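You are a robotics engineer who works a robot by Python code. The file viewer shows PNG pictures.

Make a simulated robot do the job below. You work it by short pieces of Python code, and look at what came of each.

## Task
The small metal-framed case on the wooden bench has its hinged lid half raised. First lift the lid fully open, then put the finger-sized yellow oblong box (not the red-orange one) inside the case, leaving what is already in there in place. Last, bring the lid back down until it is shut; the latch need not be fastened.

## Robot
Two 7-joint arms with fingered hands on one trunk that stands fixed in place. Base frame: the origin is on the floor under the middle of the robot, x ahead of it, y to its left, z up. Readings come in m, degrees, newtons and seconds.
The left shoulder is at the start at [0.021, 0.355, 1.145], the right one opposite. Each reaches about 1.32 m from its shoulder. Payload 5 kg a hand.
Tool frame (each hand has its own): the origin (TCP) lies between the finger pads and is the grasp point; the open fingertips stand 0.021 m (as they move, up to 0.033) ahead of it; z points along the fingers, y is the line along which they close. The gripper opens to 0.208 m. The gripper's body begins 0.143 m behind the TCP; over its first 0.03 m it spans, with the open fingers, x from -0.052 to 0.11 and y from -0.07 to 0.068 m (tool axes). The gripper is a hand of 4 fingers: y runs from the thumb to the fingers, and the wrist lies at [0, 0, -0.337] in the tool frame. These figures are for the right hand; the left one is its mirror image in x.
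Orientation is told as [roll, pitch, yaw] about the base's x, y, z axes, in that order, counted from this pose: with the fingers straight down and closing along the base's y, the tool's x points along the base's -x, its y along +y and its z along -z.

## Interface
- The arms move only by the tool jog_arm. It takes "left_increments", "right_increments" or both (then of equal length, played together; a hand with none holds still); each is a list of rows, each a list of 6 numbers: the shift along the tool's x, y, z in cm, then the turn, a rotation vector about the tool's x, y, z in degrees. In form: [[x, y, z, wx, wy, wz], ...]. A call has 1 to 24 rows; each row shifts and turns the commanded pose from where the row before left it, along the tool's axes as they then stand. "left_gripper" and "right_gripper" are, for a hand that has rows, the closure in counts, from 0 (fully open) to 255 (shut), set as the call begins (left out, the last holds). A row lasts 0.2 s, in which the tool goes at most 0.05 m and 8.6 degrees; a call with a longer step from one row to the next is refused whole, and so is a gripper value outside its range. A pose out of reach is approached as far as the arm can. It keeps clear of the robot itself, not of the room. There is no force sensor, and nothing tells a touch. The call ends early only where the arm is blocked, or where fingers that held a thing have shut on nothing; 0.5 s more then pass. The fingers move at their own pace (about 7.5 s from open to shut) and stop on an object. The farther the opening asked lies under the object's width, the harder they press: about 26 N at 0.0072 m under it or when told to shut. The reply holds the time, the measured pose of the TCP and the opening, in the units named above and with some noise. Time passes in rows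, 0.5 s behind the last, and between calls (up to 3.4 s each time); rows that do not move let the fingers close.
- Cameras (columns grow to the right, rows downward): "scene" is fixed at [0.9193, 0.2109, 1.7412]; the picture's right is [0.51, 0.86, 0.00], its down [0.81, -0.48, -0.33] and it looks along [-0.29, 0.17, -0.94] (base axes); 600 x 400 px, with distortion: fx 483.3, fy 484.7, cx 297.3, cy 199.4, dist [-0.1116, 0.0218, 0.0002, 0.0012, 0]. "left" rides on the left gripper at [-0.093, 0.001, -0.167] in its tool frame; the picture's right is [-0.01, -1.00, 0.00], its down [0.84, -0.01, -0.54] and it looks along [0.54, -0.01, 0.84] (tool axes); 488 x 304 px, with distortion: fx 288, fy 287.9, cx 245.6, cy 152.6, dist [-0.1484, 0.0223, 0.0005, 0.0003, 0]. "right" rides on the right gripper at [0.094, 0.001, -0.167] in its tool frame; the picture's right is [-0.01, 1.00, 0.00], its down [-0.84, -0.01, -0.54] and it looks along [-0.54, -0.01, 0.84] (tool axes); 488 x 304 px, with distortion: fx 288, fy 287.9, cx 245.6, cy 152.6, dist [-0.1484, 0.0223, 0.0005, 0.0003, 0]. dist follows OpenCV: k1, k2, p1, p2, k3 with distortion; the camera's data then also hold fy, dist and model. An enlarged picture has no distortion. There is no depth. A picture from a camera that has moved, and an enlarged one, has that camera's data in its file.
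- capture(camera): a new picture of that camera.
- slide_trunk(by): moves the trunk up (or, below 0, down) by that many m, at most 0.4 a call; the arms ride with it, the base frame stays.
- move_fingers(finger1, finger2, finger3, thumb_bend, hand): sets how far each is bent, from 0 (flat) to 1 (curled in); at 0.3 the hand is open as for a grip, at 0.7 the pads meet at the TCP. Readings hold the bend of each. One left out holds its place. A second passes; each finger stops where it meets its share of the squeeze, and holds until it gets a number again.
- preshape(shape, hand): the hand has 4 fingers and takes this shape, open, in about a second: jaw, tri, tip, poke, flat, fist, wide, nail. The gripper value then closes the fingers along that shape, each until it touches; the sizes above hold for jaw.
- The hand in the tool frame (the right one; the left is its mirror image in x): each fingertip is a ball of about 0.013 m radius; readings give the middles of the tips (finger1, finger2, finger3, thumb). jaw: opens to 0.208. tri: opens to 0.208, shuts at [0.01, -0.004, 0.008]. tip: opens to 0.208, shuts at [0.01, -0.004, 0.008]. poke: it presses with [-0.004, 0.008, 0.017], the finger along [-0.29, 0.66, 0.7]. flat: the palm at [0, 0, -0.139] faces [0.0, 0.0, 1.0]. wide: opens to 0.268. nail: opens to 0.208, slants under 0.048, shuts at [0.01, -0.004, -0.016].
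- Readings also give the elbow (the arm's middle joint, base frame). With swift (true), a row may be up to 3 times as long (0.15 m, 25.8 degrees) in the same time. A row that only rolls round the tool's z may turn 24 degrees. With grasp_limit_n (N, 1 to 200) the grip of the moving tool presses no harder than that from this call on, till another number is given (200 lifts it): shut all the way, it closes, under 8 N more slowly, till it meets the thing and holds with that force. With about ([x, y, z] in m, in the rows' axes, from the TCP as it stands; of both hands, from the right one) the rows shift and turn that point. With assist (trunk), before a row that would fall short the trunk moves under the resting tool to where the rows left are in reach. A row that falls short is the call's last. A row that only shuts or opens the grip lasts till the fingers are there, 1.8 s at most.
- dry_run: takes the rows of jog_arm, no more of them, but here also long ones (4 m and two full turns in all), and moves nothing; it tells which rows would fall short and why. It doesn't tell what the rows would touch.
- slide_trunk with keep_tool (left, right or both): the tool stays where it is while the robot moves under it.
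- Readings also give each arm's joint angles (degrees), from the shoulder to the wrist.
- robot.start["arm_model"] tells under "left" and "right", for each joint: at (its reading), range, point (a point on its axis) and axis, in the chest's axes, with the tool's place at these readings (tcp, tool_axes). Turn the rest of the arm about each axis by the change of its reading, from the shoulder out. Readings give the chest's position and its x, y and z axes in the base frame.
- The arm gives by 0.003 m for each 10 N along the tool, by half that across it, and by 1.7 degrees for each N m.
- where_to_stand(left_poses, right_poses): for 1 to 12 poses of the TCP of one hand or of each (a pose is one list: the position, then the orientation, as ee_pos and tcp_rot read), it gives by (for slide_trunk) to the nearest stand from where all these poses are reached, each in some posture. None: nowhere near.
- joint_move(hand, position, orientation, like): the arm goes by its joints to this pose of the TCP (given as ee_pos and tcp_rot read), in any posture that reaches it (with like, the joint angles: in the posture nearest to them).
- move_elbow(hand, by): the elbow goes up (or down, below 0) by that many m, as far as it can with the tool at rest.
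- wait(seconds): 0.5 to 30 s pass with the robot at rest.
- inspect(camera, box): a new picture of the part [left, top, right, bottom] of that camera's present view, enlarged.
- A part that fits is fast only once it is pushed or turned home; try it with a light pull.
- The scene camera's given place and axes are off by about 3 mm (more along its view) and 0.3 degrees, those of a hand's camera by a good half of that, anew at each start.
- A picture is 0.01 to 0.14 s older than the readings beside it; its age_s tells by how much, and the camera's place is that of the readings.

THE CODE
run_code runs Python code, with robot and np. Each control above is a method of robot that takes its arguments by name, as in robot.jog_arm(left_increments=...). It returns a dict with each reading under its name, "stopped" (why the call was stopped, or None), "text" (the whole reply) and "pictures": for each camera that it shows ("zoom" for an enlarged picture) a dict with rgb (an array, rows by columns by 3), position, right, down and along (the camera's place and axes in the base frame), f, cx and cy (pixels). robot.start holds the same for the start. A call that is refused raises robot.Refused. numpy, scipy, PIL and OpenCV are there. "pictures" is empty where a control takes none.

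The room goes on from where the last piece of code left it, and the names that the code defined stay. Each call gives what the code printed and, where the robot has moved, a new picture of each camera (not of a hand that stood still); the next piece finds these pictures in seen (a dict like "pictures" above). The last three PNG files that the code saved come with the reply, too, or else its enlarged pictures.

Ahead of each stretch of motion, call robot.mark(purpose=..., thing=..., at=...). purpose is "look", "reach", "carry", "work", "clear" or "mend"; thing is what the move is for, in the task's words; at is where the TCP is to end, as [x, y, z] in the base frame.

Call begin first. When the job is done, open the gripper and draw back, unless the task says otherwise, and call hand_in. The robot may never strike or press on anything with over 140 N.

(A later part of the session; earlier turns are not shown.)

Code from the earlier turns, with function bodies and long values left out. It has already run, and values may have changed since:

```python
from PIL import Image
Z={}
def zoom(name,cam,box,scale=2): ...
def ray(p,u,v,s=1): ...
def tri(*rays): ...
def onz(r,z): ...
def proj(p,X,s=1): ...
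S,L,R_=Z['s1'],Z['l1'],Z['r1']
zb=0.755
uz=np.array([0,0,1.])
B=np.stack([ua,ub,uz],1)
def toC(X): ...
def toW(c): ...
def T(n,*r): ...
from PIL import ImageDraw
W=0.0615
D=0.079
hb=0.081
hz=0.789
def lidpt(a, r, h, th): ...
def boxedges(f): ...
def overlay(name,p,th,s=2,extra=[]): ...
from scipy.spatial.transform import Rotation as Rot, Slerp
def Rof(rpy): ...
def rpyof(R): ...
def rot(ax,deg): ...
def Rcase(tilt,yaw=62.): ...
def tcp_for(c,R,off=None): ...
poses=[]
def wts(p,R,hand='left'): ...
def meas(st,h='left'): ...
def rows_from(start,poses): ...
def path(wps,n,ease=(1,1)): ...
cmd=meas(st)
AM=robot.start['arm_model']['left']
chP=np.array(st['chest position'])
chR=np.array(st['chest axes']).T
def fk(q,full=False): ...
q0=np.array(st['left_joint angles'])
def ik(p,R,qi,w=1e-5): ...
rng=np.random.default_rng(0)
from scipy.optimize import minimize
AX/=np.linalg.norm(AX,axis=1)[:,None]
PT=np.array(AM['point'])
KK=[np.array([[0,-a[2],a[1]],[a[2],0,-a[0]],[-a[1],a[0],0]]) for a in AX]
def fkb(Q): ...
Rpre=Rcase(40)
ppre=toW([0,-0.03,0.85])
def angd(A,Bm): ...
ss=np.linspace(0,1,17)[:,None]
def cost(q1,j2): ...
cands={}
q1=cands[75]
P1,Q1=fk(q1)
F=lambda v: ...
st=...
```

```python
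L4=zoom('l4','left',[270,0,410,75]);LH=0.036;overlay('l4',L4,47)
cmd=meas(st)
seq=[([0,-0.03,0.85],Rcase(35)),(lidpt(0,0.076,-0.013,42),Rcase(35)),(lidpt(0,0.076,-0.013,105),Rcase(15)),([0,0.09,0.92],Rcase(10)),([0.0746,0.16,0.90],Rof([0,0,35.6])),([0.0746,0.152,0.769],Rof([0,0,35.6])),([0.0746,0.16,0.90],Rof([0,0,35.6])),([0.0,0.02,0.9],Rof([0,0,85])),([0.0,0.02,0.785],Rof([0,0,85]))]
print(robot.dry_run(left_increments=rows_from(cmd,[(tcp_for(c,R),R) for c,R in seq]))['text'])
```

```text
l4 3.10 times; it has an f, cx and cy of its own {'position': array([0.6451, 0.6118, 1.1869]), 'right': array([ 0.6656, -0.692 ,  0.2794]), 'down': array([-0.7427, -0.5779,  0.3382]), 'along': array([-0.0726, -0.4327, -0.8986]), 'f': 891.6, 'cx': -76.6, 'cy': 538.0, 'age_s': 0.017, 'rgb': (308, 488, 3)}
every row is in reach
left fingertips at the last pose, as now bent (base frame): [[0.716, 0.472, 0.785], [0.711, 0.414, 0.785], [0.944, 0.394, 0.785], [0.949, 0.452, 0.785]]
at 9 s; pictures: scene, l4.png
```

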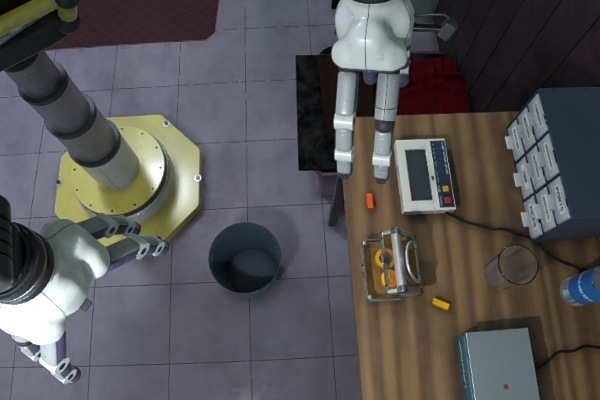

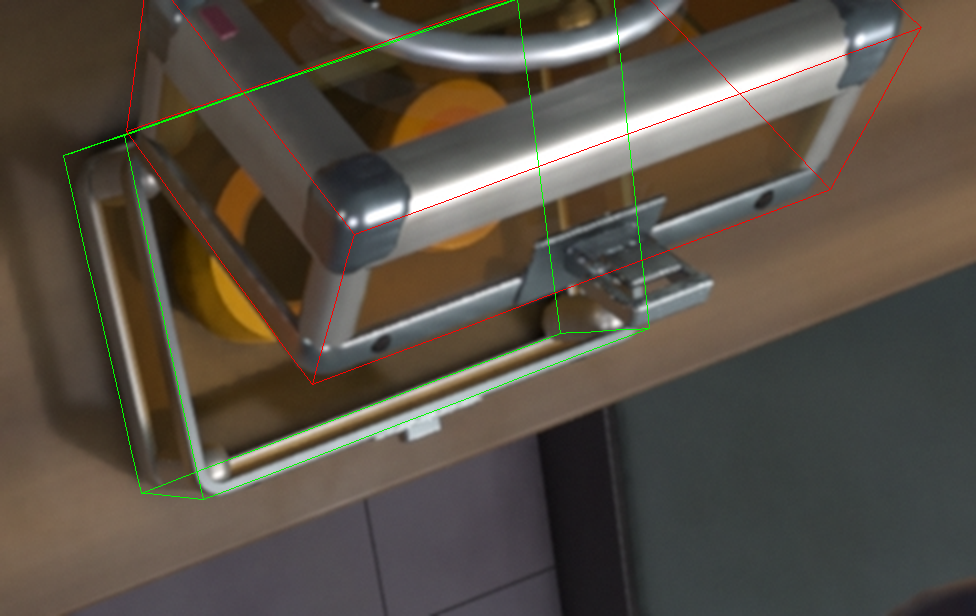

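```python
T('hasp a',ray(S,463,297,2),ray(L4,637,322,2));T('hasp b',ray(S,472,383,2),ray(L4,708,299,2))
def go(poses_,**kw):
    global cmd,st
    rows=rows_from(cmd,poses_)
    st=robot.jog_arm(left_increments=rows,**kw)
    cmd=poses_[-1];p,R=meas(st)
    print('stopped',st['stopped'],'| t',st['time'],'| err mm',((p-cmd[0])@B*1000).round(1),'deg',np.degrees(Rot.from_matrix(R@cmd[1].T).as_rotvec()@B).round(2),'| width',st['left_width'])
    print('q',st['left_joint angles'],'bend',st['left_bend'],'chest',st['chest position'])
    print('tips tool',st['left_fingertips']);print('tips case',toC(p+np.array(st['left_fingertips'])@R.T).tolist().__repr__() and toC(p+np.array(st['left_fingertips'])@R.T).round(4).tolist())
    if st['stopped']: cmd=(p,R);print(st['text'])
R=Rcase(35)
ps=path([cmd,(tcp_for([0,-0.015,0.85],R),R)],22)
print(np.abs(rows_from(cmd,ps)).max(0))
go(ps,left_gripper=216)
```

```text
hasp a [-0.0085  0.0198  0.8758] [0.0001, 0.0001]
hasp b [0.0086 0.0194 0.8746] [0.0005, 0.0005]
[0.5762 1.1842 1.1806 1.2899 1.4533 0.6379]
stopped None | t 13.5 | err mm [-0.1  2.  -0. ] deg [-0.1   0.08 -0.14] | width 0.0309
q [91.3, 35.6, -94.7, 96.4, -119.3, 104.5, 29.8] bend [0.64, 0.64, 0.64, 0.64] chest [0.0005, -0.0004, 1.1541]
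tips tool [[-0.0291, 0.0294, 0.0074], [0.0293, 0.0287, 0.0095], [0.029, -0.0289, 0.0084], [-0.0289, -0.0277, 0.0089]]
tips case [[-0.0334, 0.0024, 0.8614], [-0.0328, -0.0443, 0.8263], [0.0248, -0.0449, 0.8273], [0.0237, 0.0029, 0.86]]
at 13 s; pictures: scene, left
```

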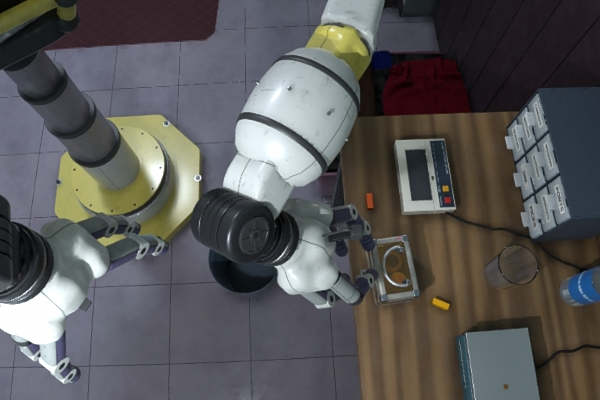

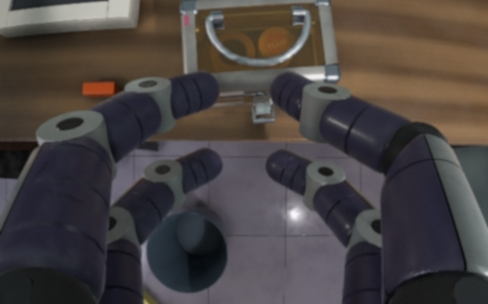

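```python
print(st['text'])
for i,(p,R) in enumerate(ps):
    if i>10:
        y=max(0.029,0.117-0.104*(i+1)*0.2/7.5)
        print(i,toC(p+R@np.array([-0.029,-y,0.008])),toC(p+R@np.array([-0.029,-0.029,0.008])))
S5=zoom('s5','scene',[335,222,435,312]);overlay('s5',S5,0)
L5=zoom('l5','left',[160,0,360,130]);overlay('l5',L5,0)
S6=zoom('s6','scene',[290,195,400,320])
```

```text
time: 13.5
left_ee_pos: [0.8093, 0.4017, 0.8508]
left_tcp_rot: [0.1, -34.9, 61.8]
left_width: 0.0309
left_shape: tip
left_bend: [0.64, 0.64, 0.64, 0.64]
left_fingertips: [[-0.0291, 0.0294, 0.0074], [0.0293, 0.0287, 0.0095], [0.029, -0.0289, 0.0084], [-0.0289, -0.0277, 0.0089]]
left_joint angles: [91.3, 35.6, -94.7, 96.4, -119.3, 104.5, 29.8]
left_elbow: [0.4564, 0.6232, 1.159]
right_ee_pos: [0.6743, 0.0008, 0.9978]
right_tcp_rot: [0.0, 0.1, 27.5]
right_width: 0.2076
right_shape: jaw
right_bend: [0.3, 0.3, 0.3, 0.3]
right_fingertips: [[0.0296, 0.1155, 0.0089], [-0.0294, 0.1165, 0.0088], [-0.0287, -0.1159, 0.0089], [0.0293, -0.1175, 0.008]]
right_joint angles: [110.2, 13.3, -96.2, 86.4, -70.5, 89.9, 134.4]
right_elbow: [0.4962, -0.4354, 1.3232]
left joints allow a turn about the tool's z of: [210.0, -150.0]
trunk travel left (down, up): [-0.528, 0.093]
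chest position: [0.0005, -0.0004, 1.1541]
chest axes: [[1.0, 0.0, -0.0023], [0.0, 1.0, 0.0], [0.0023, 0.0, 1.0]]
11 [-0.0068  0.0058  0.9321] [-0.0606  0.0139  0.9266]
12 [0.0026 0.0054 0.9218] [-0.0487  0.0121  0.9174]
13 [0.012  0.0049 0.9117] [-0.0368  0.0103  0.9083]
14 [0.0212 0.0043 0.9017] [-0.0249  0.0085  0.8991]
15 [0.0301 0.0037 0.8921] [-0.0134  0.0067  0.8903]
16 [0.0381 0.0029 0.8833] [-0.0027  0.005   0.8821]
17 [0.0448 0.0022 0.8756] [0.0067 0.0035 0.8749]
18 [0.0498 0.0016 0.8693] [0.0145 0.0023 0.8689]
19 [0.0528 0.001  0.8647] [0.0202 0.0013 0.8645]
20 [0.0536 0.0007 0.8618] [0.0238 0.0008 0.8618]
21 [0.052  0.0006 0.8609] [0.025  0.0006 0.8609]
s5 4.33 times; it has an f, cx and cy of its own {'position': array([0.9193, 0.2109, 1.7412]), 'right': array([0.5123, 0.8588, 0.    ]), 'down': array([ 0.8096, -0.483 , -0.3334]), 'along': array([-0.2863,  0.1708, -0.9428]), 'f': 2095.1, 'cx': -84.4, 'cy': -98.0, 'age_s': 0.037, 'rgb': (396, 600, 3)}
l5 2.18 times; it has an f, cx and cy of its own {'position': array([0.7997, 0.3836, 1.0399]), 'right': array([ 0.888 , -0.4598,  0.0082]), 'down': array([-0.4591, -0.8875, -0.0392]), 'along': array([ 0.0253,  0.031 , -0.9992]), 'f': 627.1, 'cx': 209.2, 'cy': 357.5, 'age_s': 0.031, 'rgb': (308, 488, 3)}
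s6 3.14 times; it has an f, cx and cy of its own {'position': array([0.9193, 0.2109, 1.7412]), 'right': array([0.5123, 0.8588, 0.    ]), 'down': array([ 0.8096, -0.483 , -0.3334]), 'along': array([-0.2863,  0.1708, -0.9428]), 'f': 1518.0, 'cx': 148.4, 'cy': 13.8, 'age_s': 0.037, 'rgb': (396, 600, 3)}
at 13 s; pictures: s5.png, l5.png, s6.png
```

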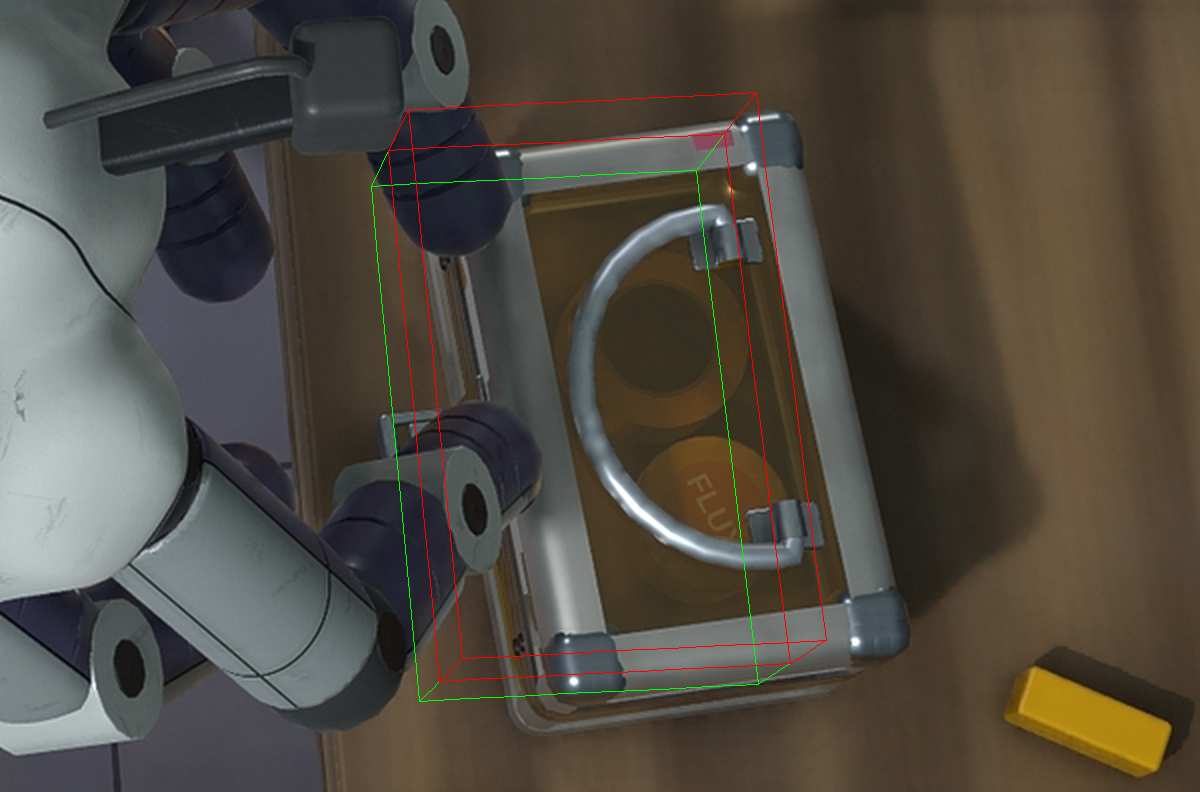

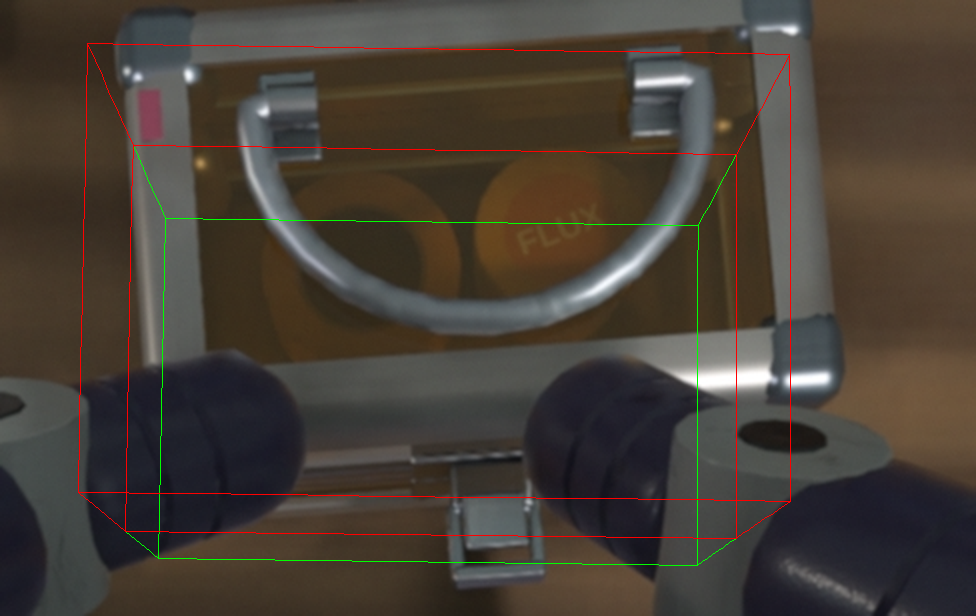

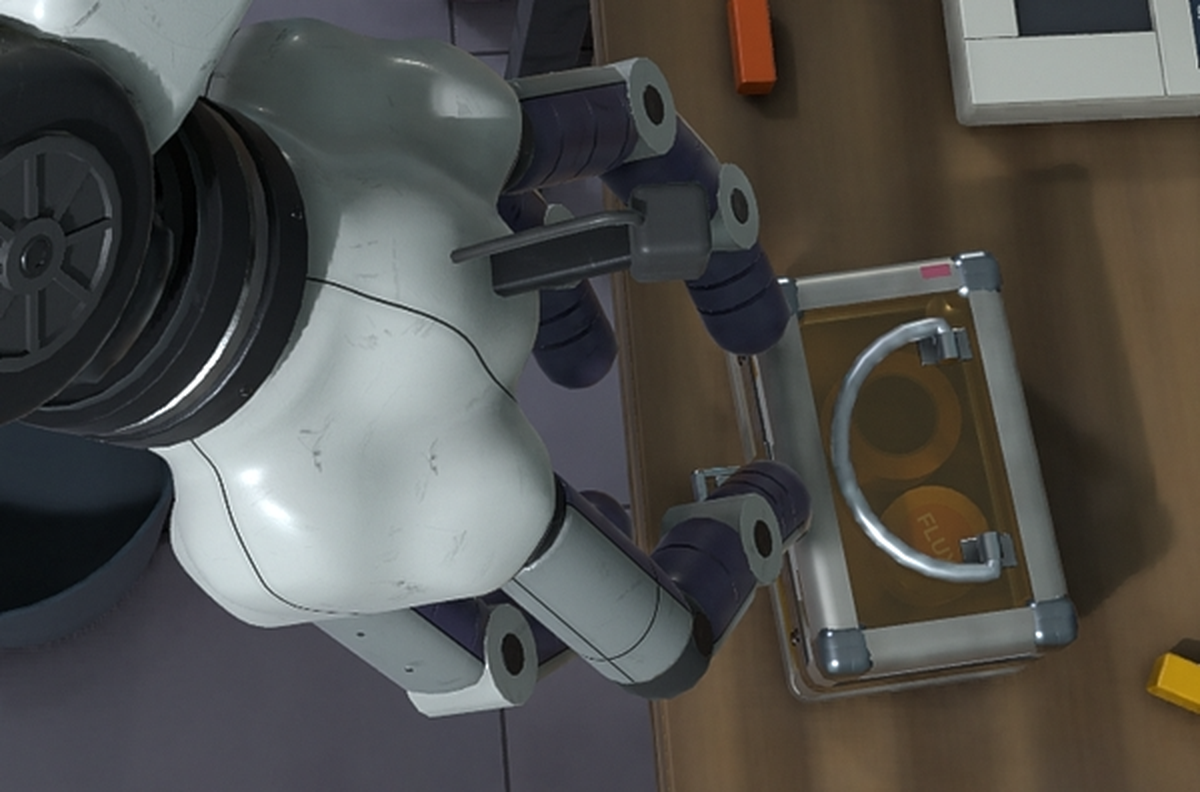

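```python
Lc=seen['left'];pT,RT=meas(st)
def toolpt(p,uv,x,s=1):
    o,d=ray(p,*uv,s);o=RT.T@(o-pT);d=RT.T@d;return o+d*(x-o[0])/d[0]
def Tt(n,*r):
    X,e=tri(*r);print(n,RT.T@(X-pT),e)
Tt('f1 PIP',ray(Lc,70,123),ray(S6,654,104,2))
Tt('f1 DIP',ray(Lc,147,83),ray(S6,739,205,2))
Tt('th DIP',ray(L5,782,436,2),ray(S6,763,537,2))
Tt('f3 PIP',ray(Lc,377,226),ray(S6,513,655,2))
print('f2 DIP',toolpt(Lc,(162,168),0.0155))
T('sticker',ray(S5,712,139,2),ray(L5,150,115,2))
T('hasp a',ray(S5,378,416,2),ray(L5,453,580,2))
T('mount a',ray(S5,730,240,2),ray(L5,294,103,2))
T('mount b',ray(S5,792,520,2),ray(L5,658,77,2))
T('flux F',ray(S5,700,480,2),ray(L5,525,243,2))
T('cap far front',ray(S5,585,664,2),ray(L5,810,358,2))
T('cap near back',ray(S5,775,140,2),ray(L5,156,45,2))
L6=zoom('l6','left',[0,40,488,304])
robot.capture(camera='right'); R3=zoom('r3','right',[340,205,440,304])
```

```text
f1 PIP [-0.0392  0.074  -0.0629] [0.0006, 0.0006]
f1 DIP [-0.0368  0.0564 -0.0082] [0.0001, 0.0001]
th DIP [-0.0398 -0.0441 -0.0216] [0.0008, 0.0008]
f3 PIP [ 0.0199 -0.0728 -0.0626] [0.001, 0.001]
f2 DIP [ 0.0155  0.0517 -0.0195]
sticker [-0.0516  0.0684  0.8216] [0.0005, 0.0005]
hasp a [ 0.0039 -0.0109  0.8044] [0.0004, 0.0004]
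mount a [-0.026   0.0676  0.8286] [0.0011, 0.0011]
mount b [0.0367 0.0729 0.8297] [0.0011, 0.0011]
flux F [0.0185 0.0646 0.7805] [0.0012, 0.0012]
cap far front [0.0644 0.0254 0.8263] [0.0007, 0.0007]
cap near back [-0.0518  0.0837  0.8171] [0.0005, 0.0005]
l6 0.83 times; it has an f, cx and cy of its own {'position': array([0.7997, 0.3836, 1.0399]), 'right': array([ 0.888 , -0.4598,  0.0082]), 'down': array([-0.4591, -0.8875, -0.0392]), 'along': array([ 0.0253,  0.031 , -0.9992]), 'f': 240.2, 'cx': 246.4, 'cy': 151.0, 'age_s': 0.031, 'rgb': (308, 488, 3)}
r3 2.61 times; it has an f, cx and cy of its own {'position': array([ 0.5881, -0.0425,  1.1644]), 'right': array([-0.4502,  0.8929,  0.0002]), 'down': array([0.7521, 0.3791, 0.5392]), 'along': array([ 0.4814,  0.2428, -0.8422]), 'f': 750.9, 'cx': -169.3, 'cy': -139.8, 'age_s': 0.038, 'rgb': (308, 488, 3)}
at 13 s; pictures: l6.png, r3.png
```

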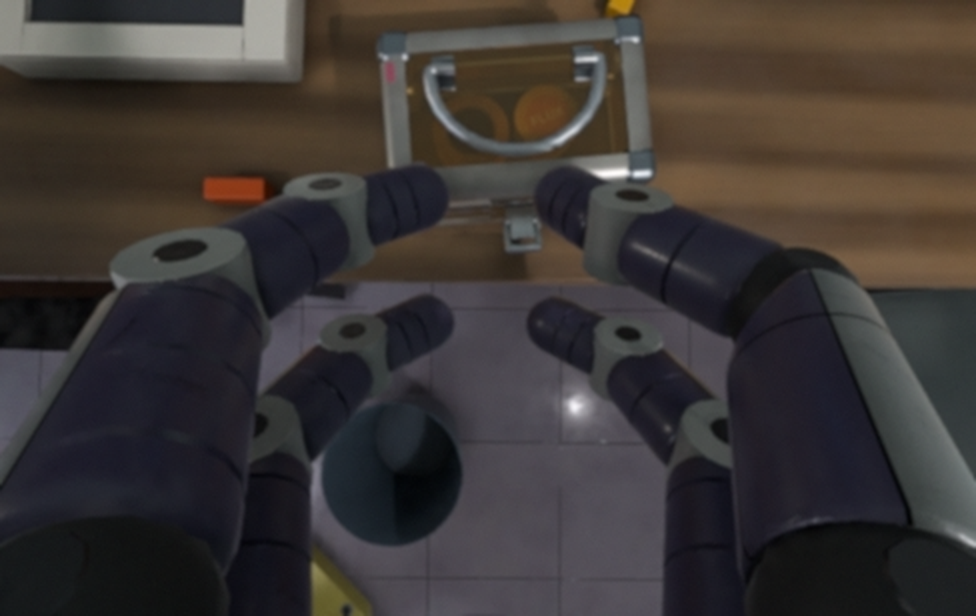

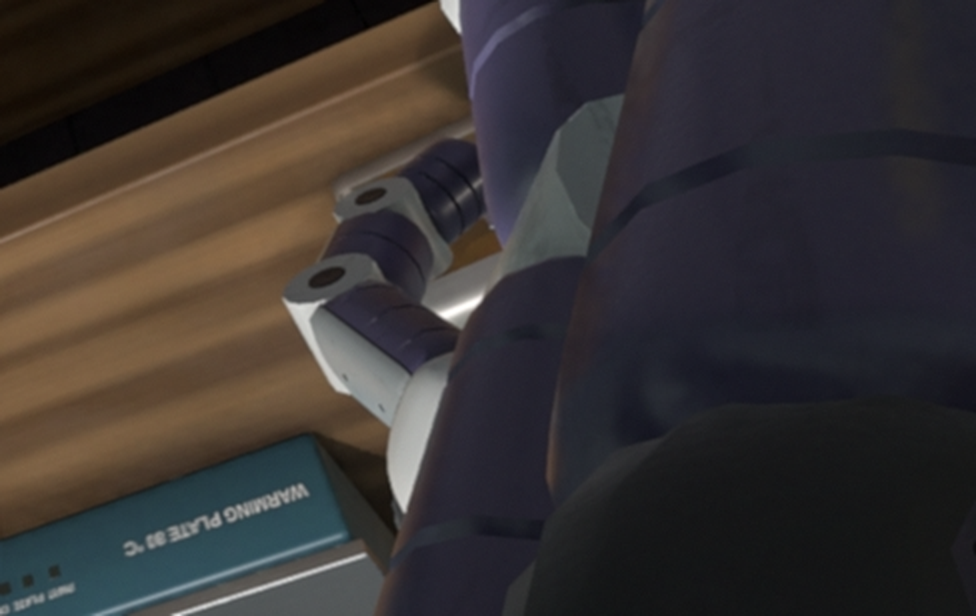

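```python
p0,Rs=meas(robot.start);L0=robot.start['pictures']['left']
def toolpt2(p,uv,x,s,pT,RT):
    o,d=ray(p,*uv,s);o=RT.T@(o-pT);d=RT.T@d;return o+d*(x-o[0])/d[0]
for n,uv,x in [('f1 DIP',(110,233),-0.038),('f1 PIP',(25,343),-0.039),('th DIP',(1116,245),-0.040),('th PIP',(1150,395),-0.03),('f2 DIP',(183,443),0.0155),('f3 DIP',(1034,453),0.017)]:
    print('open',n,toolpt2(L0,uv,x,2.5,p0,Rs))
for n,uv,x in [('f1 DIP',(325,184),-0.038),('f1 PIP',(178,251),-0.039),('th DIP',(631,195),-0.040),('th PIP',(795,305),-0.03),('f2 DIP',(352,330),0.0155),('f3 DIP',(628,333),0.017),('f2 PIP',(252,427),0.015),('f3 PIP',(724,431),0.02),('f2 tip',(430,320),0.029),('f3 tip',(550,321),0.029),('f1 tip',(419,196),-0.029),('th tip',(564,197),-0.029)]:
    print('now',n,toolpt2(L6,uv,x,2,pT,RT))
Tt('th PIP',ray(L6,795,305,2),ray(S6,668,645,2))
Tt('f2 tip',ray(L6,430,320,2),ray(S6,577,347,2))
Tt('f1 tip',ray(L6,419,196,2),ray(S6,746,313,2))
Tt('th tip',ray(L6,564,197,2),ray(S6,769,502,2))
for n,uv,x in [('f3 DIP outer',(370,195),0.044),('f3 PIP outer',(327,278),0.052)]: print(n,toolpt2(R3,uv,x,2,pT,RT))
# fit the present case pose
def casept(c,cp):
    c=np.atleast_2d(c);return c@rot(uz,cp[2]).T+np.array([cp[0],cp[1],0])
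def overlay(name,p,th,cp=(0,0,0),s=2,extra=[]):
    im=Image.fromarray(p['rgb']); im=im.resize((im.width*s,im.height*s),Image.LANCZOS); dr=ImageDraw.Draw(im)
    Eb=boxedges(lambda i,j,k:np.array([W*(2*i-1),D*j,[zb,hz][k]]))
    El=boxedges(lambda i,j,k:lidpt(W*(2*i-1),hb-D*j,LH*k,th))
    for E,col in((Eb,'lime'),(El,'red'),(extra,'cyan')):
        for x,y in E:
            P=proj(p,toW(casept(np.linspace(x,y,8),cp)),s); dr.line([tuple(q) for q in P],fill=col,width=1)
    im.save(name+'.png')
caps=[toC(onz(ray(S5,*uv,2),0.822)) for uv in [(585,662),(776,140),(877,622)]];print(caps,(caps[0]+caps[1])/2,np.degrees(np.arctan2(*(caps[2]-caps[1])[[1,0]])))
caps=[toC(onz(ray(L6,*uv,2),0.822)) for uv in [(641,164),(391,46),(627,29)]];print(caps,(caps[0]+caps[1])/2,np.degrees(np.arctan2(*(caps[2]-caps[1])[[1,0]])))
```

```text
open f1 DIP [-0.038   0.1164 -0.0168]
open f1 PIP [-0.039   0.0977 -0.0706]
open th DIP [-0.04   -0.116  -0.0213]
open th PIP [-0.03   -0.0966 -0.0684]
open f2 DIP [ 0.0155  0.1084 -0.0268]
open f3 DIP [ 0.017  -0.1123 -0.0246]
now f1 DIP [-0.038   0.0547 -0.0126]
now f1 PIP [-0.039   0.0741 -0.0643]
now th DIP [-0.04   -0.0432 -0.024 ]
now th PIP [-0.03   -0.0731 -0.0703]
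now f2 DIP [ 0.0155  0.0515 -0.0205]
now f3 DIP [ 0.017  -0.0533 -0.018 ]
now f2 PIP [ 0.015   0.0682 -0.0693]
now f3 PIP [ 0.02   -0.0724 -0.0641]
now f2 tip [0.029  0.0259 0.0062]
now f3 tip [ 0.029  -0.0268  0.0066]
now f1 tip [-0.029   0.0263  0.002 ]
now th tip [-0.029  -0.0269  0.0033]
th PIP [-0.0289 -0.0764 -0.0654] [0.0017, 0.0017]
f2 tip [0.0256 0.0255 0.0007] [0.0005, 0.0005]
f1 tip [-0.027   0.0278  0.0089] [0.0007, 0.0007]
th tip [-0.0265 -0.0281  0.0123] [0.0008, 0.0008]
f3 DIP outer [ 0.044  -0.0519 -0.016 ]
f3 PIP outer [ 0.052  -0.0685 -0.0863]
[array([0.0631, 0.0269, 0.822 ]), array([-0.0511,  0.0828,  0.822 ]), array([0.0577, 0.0913, 0.822 ])] [0.006  0.0549 0.822 ] 4.475608356762384
[array([0.0649, 0.0268, 0.822 ]), array([-0.051 ,  0.0805,  0.822 ]), array([0.0585, 0.0903, 0.822 ])] [0.007  0.0537 0.822 ] 5.119640573157177
at 13 s; pictures: none, as the robot has not moved
```

```python
cp=(0.0100,0.0148,4.6)
overlay('s5',S5,0,cp);overlay('l5',L5,0,cp)
FM={ # closed(y=.029) and open(y=.117): tip, DIP, PIP ; base
 0:([[-.029,.029,.008],[-.026,.0555,-.010],[-.023,.074,-.063]],[[-.029,.117,.008],[-.026,.118,-.022],[-.023,.098,-.071]],[-.022,.045,-.145]),
 1:([[.029,.029,.008],[.029,.0525,-.018],[.032,.071,-.066]],[[.029,.117,.008],[.029,.112,-.025],[.032,.096,-.072]],[.033,.045,-.145]),
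 2:([[.029,-.029,.008],[.030,-.0535,-.017],[.035,-.073,-.064]],[[.029,-.117,.008],[.030,-.113,-.025],[.035,-.097,-.072]],[.036,-.045,-.145]),
 3:([[-.029,-.029,.008],[-.027,-.044,-.022],[-.029,-.075,-.067]],[[-.029,-.117,.008],[-.027,-.115,-.023],[-.029,-.097,-.069]],[-.03,-.045,-.145])}
def fingerspheres(i,w):
    c,o,bs=FM[i];u=(w/2+0.013-0.029)/0.088;J=np.array(c)*(1-u)+np.array(o)*u;J=np.vstack([J,bs])
    P=np.vstack([np.linspace(J[0],J[1],6)[:-1],np.linspace(J[1],J[2],8)[:-1],np.linspace(J[2],J[3],10)])
    r=np.r_[[.013]*3,.0135,.014,.0175,[.016]*6,.022,[.019]*9];return P,r
def handspheres(w1,w2):
    Ps,rs=zip(*[fingerspheres(i,w) for i,w in enumerate((w1,w2,w2,w1))])
    palm=np.array([[x,y,-.17] for x in(-.027,.027) for y in(-.042,0,.042)]+[[-.095,0,-.172]])
    return np.vstack(list(Ps)+[palm]),np.r_[np.concatenate(rs),[.032]*6,.025]
def sdbox(P,lo_,hi_):
    c=(np.array(lo_)+hi_)/2;h=(np.array(hi_)-lo_)/2;q=np.abs(P-c)-h
    return np.linalg.norm(np.maximum(q,0),axis=1)+np.minimum(q.max(1),0)
def sdcyl(P,c,r,z0,z1):
    q=np.stack([np.linalg.norm(P[:,:2]-c,axis=1)-r,np.abs(P[:,2]-(z0+z1)/2)-(z1-z0)/2],1)
    return np.linalg.norm(np.maximum(q,0),axis=1)+np.minimum(q.max(1),0)
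def tolocal(P,cp): return (np.atleast_2d(P)-np.array([cp[0],cp[1],0]))@rot(uz,cp[2])
def tolid(Q,th):
    t=np.radians(th);y=Q[:,1]-hb;z=Q[:,2]-hz
    return np.stack([Q[:,0],-y*np.cos(t)+z*np.sin(t),y*np.sin(t)+z*np.cos(t)],1)
TAPE=[np.array([-0.0228,0.047]),0.021,0.778];TIN=[np.array([0.018,0.0527]),0.018,0.780]
def dists(P,th,cp):
    Q=tolocal(P,cp);Ld=tolid(Q,th)
    return dict(base=np.maximum(sdbox(Q,[-W,0,zb],[W,D,hz]),-sdbox(Q,[-W+.0035,.0035,zb+.003],[W-.0035,D-.0035,1])),
      lid=np.maximum(sdbox(Ld,[-W,hb-D,0],[W,hb,LH]),-sdbox(Ld,[-W+.004,hb-D+.004,-1],[W-.004,hb-.004,LH-.004])),
      handle=sdbox(Ld,[-.042,.022,LH],[.042,.068,LH+.011]),hasp=sdbox(Ld,[-.009,hb,.008],[.009,hb+.026,.02]),
      tape=sdcyl(Q,TAPE[0],TAPE[1],zb,TAPE[2]),tin=sdcyl(Q,TIN[0],TIN[1],zb,TIN[2]),
      plate=sdbox(P,[.136,.173,zb],[.35,.31,.818]),glass=sdcyl(P,np.array([.018,.292]),.041,zb,.848),
      tester=sdbox(P,[-.285,.095,zb],[-.117,.215,.79]),red=sdbox(P,[-.171,.018,zb],[-.133,.036,.77]),
      bench=sdbox(P,[-.36,-.022,.7],[.8,.5,zb]))
def clear(p,R,w1,w2,th,cp,skip=()):
    P,r=handspheres(w1,w2);d=dists(toC(p+P@R.T),th,cp)
    return {k:round(float((v-r).min()),4) for k,v in d.items() if k not in skip}
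def worst(c,n=3): return sorted(c.items(),key=lambda kv:kv[1])[:n]
P1o=np.array([-.029,0,.008]);P2o=np.array([.029,0,.008])
bx=np.array([0.0746,0.152,0.7695]);bl=np.array([np.cos(np.radians(63.6)),np.sin(np.radians(63.6)),0])
for th,c_ in ((0,cp),(100,(0,0,0))):
  for yaw in (35.6,45):
    for tilt in (10,15,20,25,30,35,40):
        R=Rof([0,-tilt,yaw]);print(th,yaw,tilt,worst(clear(tcp_for(bx+0.003*bl,R,P2o),R,.031,.031,th,c_,('bench',))))
```

```text
0 35.6 10 [('plate', -0.0189), ('glass', 0.0072), ('base', 0.0438)]
0 35.6 15 [('plate', -0.0171), ('glass', 0.0133), ('lid', 0.0436)]
0 35.6 20 [('plate', -0.0153), ('glass', 0.019), ('lid', 0.0411)]
0 35.6 25 [('plate', -0.0116), ('glass', 0.0213), ('lid', 0.0363)]
0 35.6 30 [('plate', -0.0062), ('glass', 0.0238), ('lid', 0.0306)]
0 35.6 35 [('plate', -0.0029), ('lid', 0.0243), ('glass', 0.0266)]
0 35.6 40 [('plate', 0.0001), ('lid', 0.0158), ('handle', 0.0226)]
0 45 10 [('plate', -0.0163), ('glass', 0.0155), ('lid', 0.0466)]
0 45 15 [('plate', -0.0144), ('glass', 0.0188), ('lid', 0.0406)]
0 45 20 [('plate', -0.0115), ('glass', 0.0213), ('lid', 0.0346)]
0 45 25 [('plate', -0.0099), ('glass', 0.0242), ('lid', 0.0287)]
0 45 30 [('plate', -0.0073), ('lid', 0.0216), ('glass', 0.0273)]
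0 45 35 [('plate', -0.0041), ('lid', 0.014), ('handle', 0.0223)]
0 45 40 [('plate', 0.0002), ('lid', 0.0058), ('handle', 0.0125)]
100 35.6 10 [('plate', -0.0189), ('glass', 0.0072), ('handle', 0.0107)]
100 35.6 15 [('plate', -0.0171), ('handle', 0.0035), ('lid', 0.0061)]
100 35.6 20 [('plate', -0.0153), ('hasp', -0.0049), ('handle', -0.0037)]
100 35.6 25 [('hasp', -0.0154), ('plate', -0.0116), ('lid', -0.0112)]
100 35.6 30 [('hasp', -0.0235), ('lid', -0.0194), ('handle', -0.0179)]
100 35.6 35 [('handle', -0.0229), ('hasp', -0.0223), ('lid', -0.0199)]
100 35.6 40 [('handle', -0.0216), ('lid', -0.0199), ('hasp', -0.0158)]
100 45 10 [('plate', -0.0163), ('handle', -0.0001), ('lid', 0.0042)]
100 45 15 [('plate', -0.0144), ('handle', -0.0069), ('lid', -0.0042)]
100 45 20 [('handle', -0.0132), ('hasp', -0.0125), ('lid', -0.0124)]
100 45 25 [('hasp', -0.02), ('lid', -0.0194), ('handle', -0.0189)]
100 45 30 [('handle', -0.0241), ('hasp', -0.0226), ('lid', -0.0204)]
100 45 35 [('handle', -0.0251), ('lid', -0.0198), ('hasp', -0.0158)]
100 45 40 [('handle', -0.0259), ('lid', -0.0195), ('hasp', -0.007)]
at 13 s; pictures: s5.png, l5.png
```

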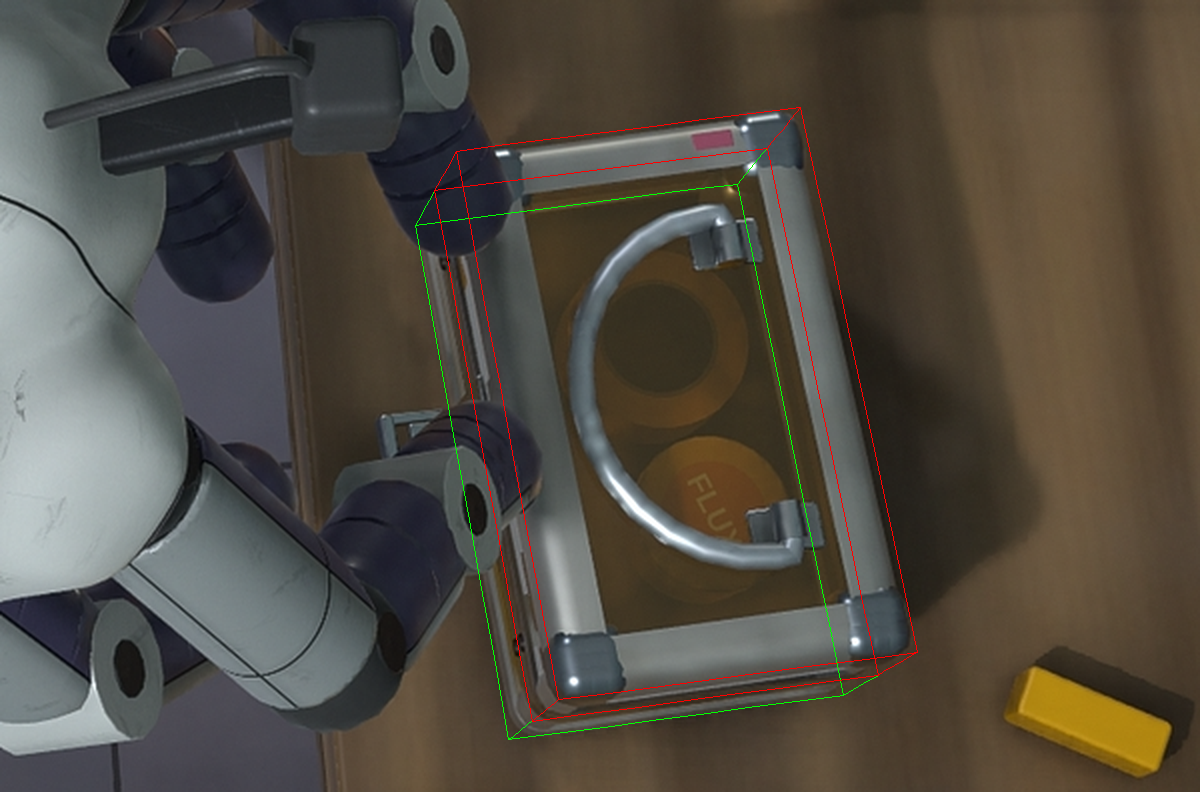

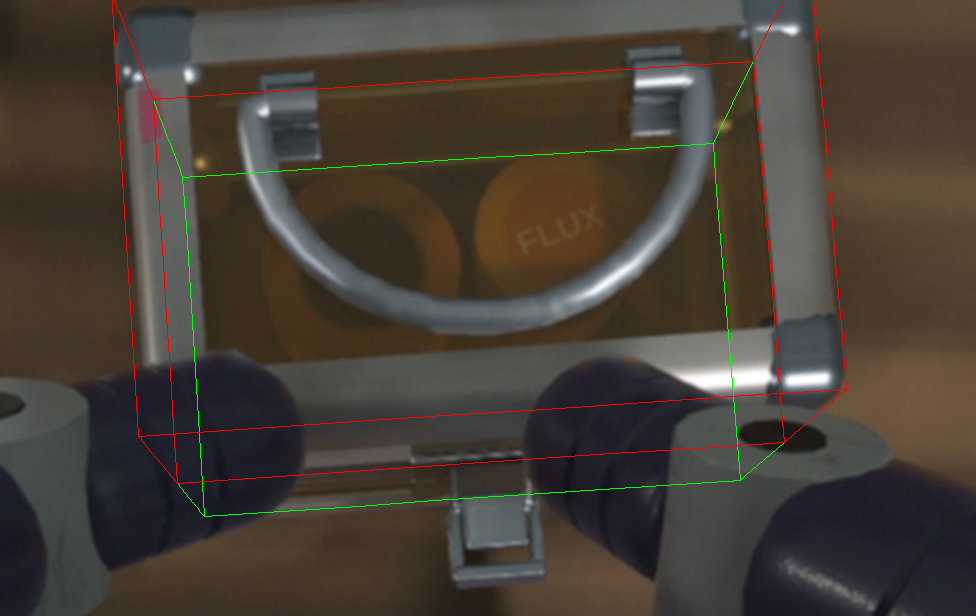

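```python
for th,c_ in ((0,cp),(100,(0,0,0)),(100,(-0.02,-0.005,0))):
  for nm,off in (('pair2',P2o),('pair1',P1o)):
    res=[]
    for dy in range(-180,180,5):
        mis=min(abs(dy),abs(abs(dy)-180));misL=abs(abs(dy)-90)
        if mis>20 and misL>5: continue
        for tilt in range(-45,46,5):
          for roll in (-5,0,5):
            R=Rof([roll,-tilt,35.6+dy]);p=tcp_for(bx,R,off)
            if np.linalg.norm(p-0.337*R[:,2]-[0.021,0.355,1.15])>0.965: continue
            P,r=handspheres(.026,.026)
            if ((p+P@R.T)[:,2]-r).min()<zb-0.0012: continue
            for wi in (0.0,0.15):
                c=clear(p,R,*((wi,.026) if nm=='pair2' else (.026,wi)),th,c_,('bench',))
                res.append((min(c.values()),dy,tilt,roll,wi,worst(c,2)))
    res.sort(reverse=True);print(th,c_,nm)
    for x in res[:5]: print('  ',x)
    for x in [x for x in res if x[3]==0 and abs(x[2])<=30 and x[1] in(0,-180,90,-90,5,-5,10,-10)][:4]: print('   *',x)
```

```text
0 (0.01, 0.0148, 4.6) pair2
   (0.0336, 175, 0, -5, 0.15, [('plate', 0.0336), ('base', 0.0377)])
   (0.0332, 175, 0, 0, 0.15, [('plate', 0.0332), ('glass', 0.0343)])
   (0.0314, 175, 0, 5, 0.15, [('glass', 0.0314), ('plate', 0.0328)])
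   (0.0293, 170, 0, 0, 0.15, [('base', 0.0293), ('glass', 0.0294)])
   (0.0291, -180, 0, -5, 0.15, [('plate', 0.0291), ('lid', 0.0316)])
   * (0.0289, -180, 0, 0, 0.15, [('plate', 0.0289), ('lid', 0.0313)])
   * (0.0266, -180, 5, 0, 0.15, [('plate', 0.0266), ('glass', 0.034)])
   * (0.0047, 10, 30, 0, 0.0, [('plate', 0.0047), ('lid', 0.0186)])
   * (0.0038, -10, 30, 0, 0.0, [('plate', 0.0038), ('lid', 0.0173)])
0 (0.01, 0.0148, 4.6) pair1
   (0.0333, -5, 0, 5, 0.15, [('lid', 0.0333), ('plate', 0.0345)])
   (0.0318, -5, -5, 0, 0.15, [('plate', 0.0318), ('lid', 0.0371)])
   (0.0316, -5, -5, -5, 0.15, [('plate', 0.0316), ('lid', 0.0359)])
   (0.0311, -5, 0, 0, 0.15, [('lid', 0.0311), ('plate', 0.0344)])
   (0.0297, -5, 0, -5, 0.15, [('lid', 0.0297), ('plate', 0.0345)])
   * (0.0318, -5, -5, 0, 0.15, [('plate', 0.0318), ('lid', 0.0371)])
   * (0.0311, -5, 0, 0, 0.15, [('lid', 0.0311), ('plate', 0.0344)])
   * (0.0294, -10, -5, 0, 0.15, [('base', 0.0294), ('lid', 0.0295)])
   * (0.0288, 0, 0, 0, 0.15, [('lid', 0.0288), ('plate', 0.0308)])
100 (0, 0, 0) pair2
   (0.0178, 160, 5, 0, 0.15, [('glass', 0.0178), ('base', 0.0189)])
   (0.0174, 160, 5, -5, 0.15, [('handle', 0.0174), ('base', 0.0182)])
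   (0.0159, 165, 5, 5, 0.15, [('handle', 0.0159), ('glass', 0.0168)])
   (0.0151, 160, 0, 0, 0.15, [('handle', 0.0151), ('hasp', 0.0161)])
   (0.0138, 160, 0, 5, 0.15, [('lid', 0.0138), ('glass', 0.0166)])
   * (-0.0032, 0, 15, 0, 0.15, [('glass', -0.0032), ('plate', -0.0031)])
   * (-0.0047, -5, 20, 0, 0.0, [('plate', -0.0047), ('hasp', -0.0019)])
   * (-0.0051, -10, 20, 0, 0.0, [('plate', -0.0051), ('hasp', 0.0034)])
   * (-0.0056, 0, 10, 0, 0.15, [('glass', -0.0056), ('plate', -0.004)])
100 (0, 0, 0) pair1
   (0.0175, -20, -5, 0, 0.15, [('handle', 0.0175), ('base', 0.0189)])
   (0.0168, -20, -5, -5, 0.15, [('lid', 0.0168), ('base', 0.0192)])
   (0.0154, -20, 0, -5, 0.15, [('handle', 0.0154), ('lid', 0.017)])
   (0.0146, -20, -5, 5, 0.15, [('handle', 0.0146), ('hasp', 0.0177)])
   (0.0124, -15, -5, -5, 0.15, [('handle', 0.0124), ('lid', 0.0182)])
   * (0.0001, -10, -5, 0, 0.15, [('handle', 0.0001), ('lid', 0.0073)])
   * (-0.0038, -180, -15, 0, 0.15, [('glass', -0.0038), ('plate', -0.0031)])
   * (-0.0044, -180, -20, 0, 0.15, [('hasp', -0.0044), ('handle', -0.0022)])
   * (-0.0061, -10, 0, 0, 0.15, [('handle', -0.0061), ('lid', -0.0004)])
100 (-0.02, -0.005, 0) pair2
   (0.0222, 160, 5, -5, 0.15, [('handle', 0.0222), ('glass', 0.0231)])
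   (0.0196, 160, 0, 0, 0.15, [('handle', 0.0196), ('hasp', 0.0211)])
   (0.0178, 160, 5, 0, 0.15, [('glass', 0.0178), ('handle', 0.0257)])
   (0.017, 165, 5, 0, 0.15, [('handle', 0.017), ('glass', 0.0208)])
   (0.0168, 165, 5, 5, 0.15, [('glass', 0.0168), ('handle', 0.0209)])
   * (-0.0011, -10, 25, 0, 0.0, [('plate', -0.0011), ('hasp', -0.0006)])
   * (-0.0019, 0, 20, 0, 0.15, [('glass', -0.0019), ('handle', -0.0018)])
   * (-0.0032, 0, 15, 0, 0.15, [('glass', -0.0032), ('plate', -0.0031)])
   * (-0.0034, -5, 25, 0, 0.0, [('hasp', -0.0034), ('lid', -0.0032)])
100 (-0.02, -0.005, 0) pair1
   (0.0225, -20, -5, 0, 0.15, [('handle', 0.0225), ('glass', 0.0241)])
   (0.0202, -20, 0, -5, 0.15, [('handle', 0.0202), ('lid', 0.0218)])
   (0.02, -20, -5, -5, 0.15, [('glass', 0.02), ('lid', 0.0266)])
   (0.0193, -20, -5, 5, 0.15, [('handle', 0.0193), ('lid', 0.0239)])
   (0.0173, -15, -5, -5, 0.15, [('handle', 0.0173), ('lid', 0.0231)])
   * (0.005, -10, -5, 0, 0.15, [('handle', 0.005), ('lid', 0.0122)])
   * (-0.0011, -10, 0, 0, 0.15, [('handle', -0.0011), ('lid', 0.004)])
   * (-0.0019, -180, -20, 0, 0.15, [('glass', -0.0019), ('plate', -0.0017)])
   * (-0.0038, -5, -5, 0, 0.15, [('handle', -0.0038), ('lid', 0.0042)])
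at 13 s; pictures: none, as the robot has not moved
```

```python
HR,HH=0.066,0.021
def lidpose(th,tilt,c_,dz=0,db=0):
    R=rot(uz,c_[2])@Rcase(tilt);c=casept(lidpt(0,HR,HH,th)+[0,db,dz],c_)[0];return tcp_for(c,R,P1o),R
def checkpath(ps,w1,w2,th,c_,skip=()):
    out={}
    for i,(p,R) in enumerate(ps):
        g=lambda v:(v[i] if isinstance(v,(list,np.ndarray)) else v)
        for k,v in clear(p,R,g(w1),g(w2),g(th),g(c_),skip).items():
            if k not in out or v<out[k][0]: out[k]=(v,i)
    return sorted(out.items(),key=lambda kv:kv[1][0])[:5]
ps=path([cmd,lidpose(0,32,cp,dz=0.04,db=-0.014)],15)
for w in (0.031,0.07,0.11,0.145): print(w,checkpath(ps,w,w,0,cp))
print('descent',checkpath(path([ps[-1],lidpose(0,30,cp)],8),.145,.145,0,cp))
for th in (100,110,120,130):
    print(th,[(dy,worst(clear(tcp_for(bx,Rof([0,0,35.6+dy]),P1o),Rof([0,0,35.6+dy]),.03,.2,th,(0,0,0),('bench',)),1)) for dy in (-15,-20,-25,-30)])
cnt=lambda w:int(round(255*(1-w/0.208)))
assert min(checkpath(ps,w,w,0,cp)[0][1][0] for w in (0.031,0.07,0.11,0.145))>0.008
robot.mark(purpose='mend',thing='hinged lid of the case (fell shut)',at=F(lidpose(0,30,cp)[0]))
go(ps,left_gripper=cnt(0.146))
```

```text
0.031 [('handle', (0.0054, 14)), ('lid', (0.012, 14)), ('hasp', (0.0183, 13)), ('base', (0.0439, 14)), ('bench', (0.0519, 14))]
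0.07 [('handle', (0.0064, 14)), ('lid', (0.012, 14)), ('hasp', (0.0316, 7)), ('base', (0.0439, 14)), ('bench', (0.0517, 14))]
0.11 [('lid', (0.0128, 14)), ('handle', (0.0189, 12)), ('base', (0.0443, 14)), ('hasp', (0.0463, 1)), ('bench', (0.0515, 14))]
0.145 [('lid', (0.0215, 10)), ('handle', (0.0334, 7)), ('base', (0.0488, 14)), ('bench', (0.0514, 14)), ('hasp', (0.0601, 0))]
descent [('lid', (0.011, 4)), ('bench', (0.013, 7)), ('base', (0.0189, 7)), ('handle', (0.0306, 4)), ('tape', (0.0459, 7))]
100 [(-15, [('handle', 0.0079)]), (-20, [('hasp', 0.0153)]), (-25, [('base', 0.0206)]), (-30, [('base', 0.0107)])]
110 [(-15, [('hasp', -0.0017)]), (-20, [('hasp', 0.0047)]), (-25, [('hasp', 0.0108)]), (-30, [('base', 0.0107)])]
120 [(-15, [('lid', -0.0038)]), (-20, [('hasp', -0.0007)]), (-25, [('hasp', 0.0044)]), (-30, [('hasp', 0.01)])]
130 [(-15, [('lid', -0.0026)]), (-20, [('hasp', 0.0005)]), (-25, [('hasp', 0.0034)]), (-30, [('hasp', 0.0072)])]
Traceback (most recent call last):
  File "code23", line 17, in <module>
    assert min(checkpath(ps,w,w,0,cp)[0][1][0] for w in (0.031,0.07,0.11,0.145))>0.008
           ^^^^^^^^^^^^^^^^^^^^^^^^^^^^^^^^^^^^^^^^^^^^^^^^^^^^^^^^^^^^^^^^^^^^^^^^^^^
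AssertionError
at 13 s; pictures: none, as the robot has not moved
```

```python
ps=path([cmd,lidpose(0,32,cp,dz=0.046,db=-0.014)],13)
assert min(checkpath(ps,w,w,0,cp)[0][1][0] for w in (0.031,0.07,0.11,0.145))>0.008
robot.mark(purpose='mend',thing='hinged lid of the case (fell shut)',at=F(lidpose(0,30,cp)[0]))
go(ps,left_gripper=cnt(0.146))
La=zoom('la','left',[130,0,370,150]);overlay('la',La,0,cp)
```

```text
stopped None | t 16.2 | err mm [-1.   1.8  0.3] deg [ 0.41 -0.05 -0.05] | width 0.1402
q [90.7, 34.2, -93.3, 90.0, -117.3, 103.9, 29.7] bend [0.42, 0.42, 0.42, 0.44] chest [0.0006, -0.0003, 1.1541]
tips tool [[-0.0291, 0.0848, 0.0099], [0.0295, 0.0861, 0.0082], [0.0294, -0.0855, 0.0088], [-0.0292, -0.0853, 0.0084]]
tips case [[-0.0757, 0.012, 0.8548], [-0.0729, -0.0384, 0.8248], [0.0981, -0.0244, 0.8246], [0.0939, 0.0247, 0.8564]]
la 1.89 times; it has an f, cx and cy of its own {'position': array([0.8233, 0.3987, 1.0373]), 'right': array([ 0.9225, -0.3858,  0.0106]), 'down': array([-0.3859, -0.9225,  0.005 ]), 'along': array([ 0.0079, -0.0087, -0.9999]), 'f': 542.9, 'cx': 234.6, 'cy': 312.1, 'age_s': 0.034, 'rgb': (308, 488, 3)}
at 16 s; pictures: scene, left, la.png
```

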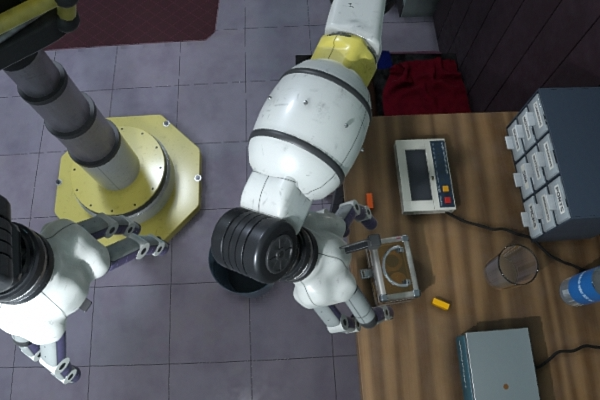

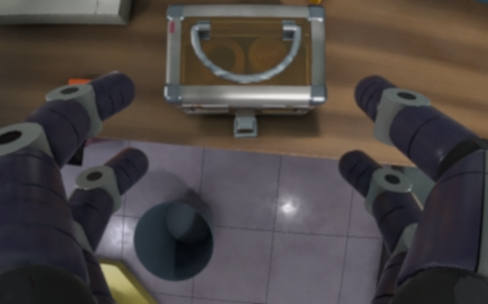

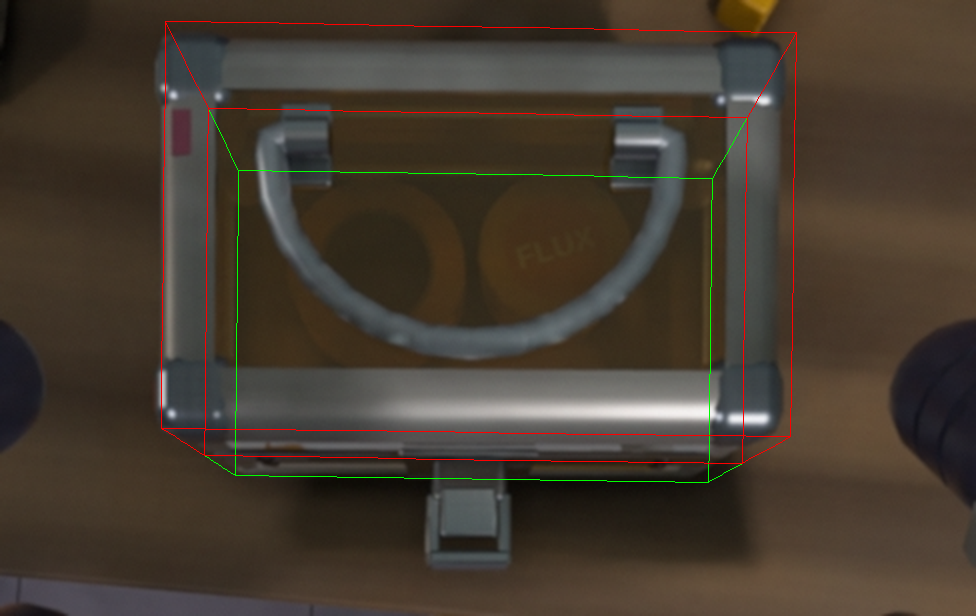

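```python
cp=(0.0092,0.0140,4.9)
ps=path([cmd,lidpose(0,30,cp,db=-0.001)],7);print(checkpath(ps,.14,.14,0,cp))
go(ps)
go([cmd]*2,left_gripper=cnt(0.111),grasp_limit_n=4)
Lb=zoom('lb','left',[80,0,420,200]);overlay('lb',Lb,0,cp)
```

```text
[('lid', (0.0083, 3)), ('bench', (0.013, 6)), ('base', (0.0171, 6)), ('handle', (0.0278, 3)), ('tape', (0.0444, 6))]
stopped None | t 18.0 | err mm [ 0.2  2.6 -0.2] deg [ 0.19  0.1  -0.15] | width 0.1402
q [87.9, 34.9, -93.6, 88.2, -117.9, 100.4, 28.9] bend [0.42, 0.42, 0.42, 0.44] chest [0.0006, -0.0004, 1.1541]
tips tool [[-0.0291, 0.0848, 0.0099], [0.0295, 0.0861, 0.0082], [0.0294, -0.0855, 0.0088], [-0.0292, -0.0853, 0.0084]]
tips case [[-0.0763, 0.0245, 0.8084], [-0.0733, -0.0269, 0.7804], [0.0976, -0.0123, 0.7797], [0.0933, 0.038, 0.8095]]
stopped None | t 19.3 | err mm [ 0.1  2.7 -0.1] deg [ 0.3   0.03 -0.1 ] | width 0.114
q [87.9, 35.0, -93.5, 88.2, -117.9, 100.3, 29.0] bend [0.48, 0.5, 0.5, 0.47] chest [0.0006, -0.0004, 1.1541]
tips tool [[-0.0296, 0.0715, 0.0096], [0.0288, 0.0649, 0.0087], [0.0289, -0.0647, 0.0097], [-0.0291, -0.0734, 0.0082]]
tips case [[-0.0632, 0.026, 0.8089], [-0.0524, -0.0242, 0.7803], [0.0767, -0.0129, 0.7793], [0.0812, 0.037, 0.8099]]
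lb 1.29 times; it has an f, cx and cy of its own {'position': array([0.8327, 0.4147, 0.9913]), 'right': array([ 0.925 , -0.3801,  0.0059]), 'down': array([-0.38  , -0.9242,  0.0404]), 'along': array([-0.01  , -0.0396, -0.9992]), 'f': 370.7, 'cx': 237.0, 'cy': 231.5, 'age_s': 0.019, 'rgb': (308, 488, 3)}
at 19 s; pictures: scene, left, lb.png
```

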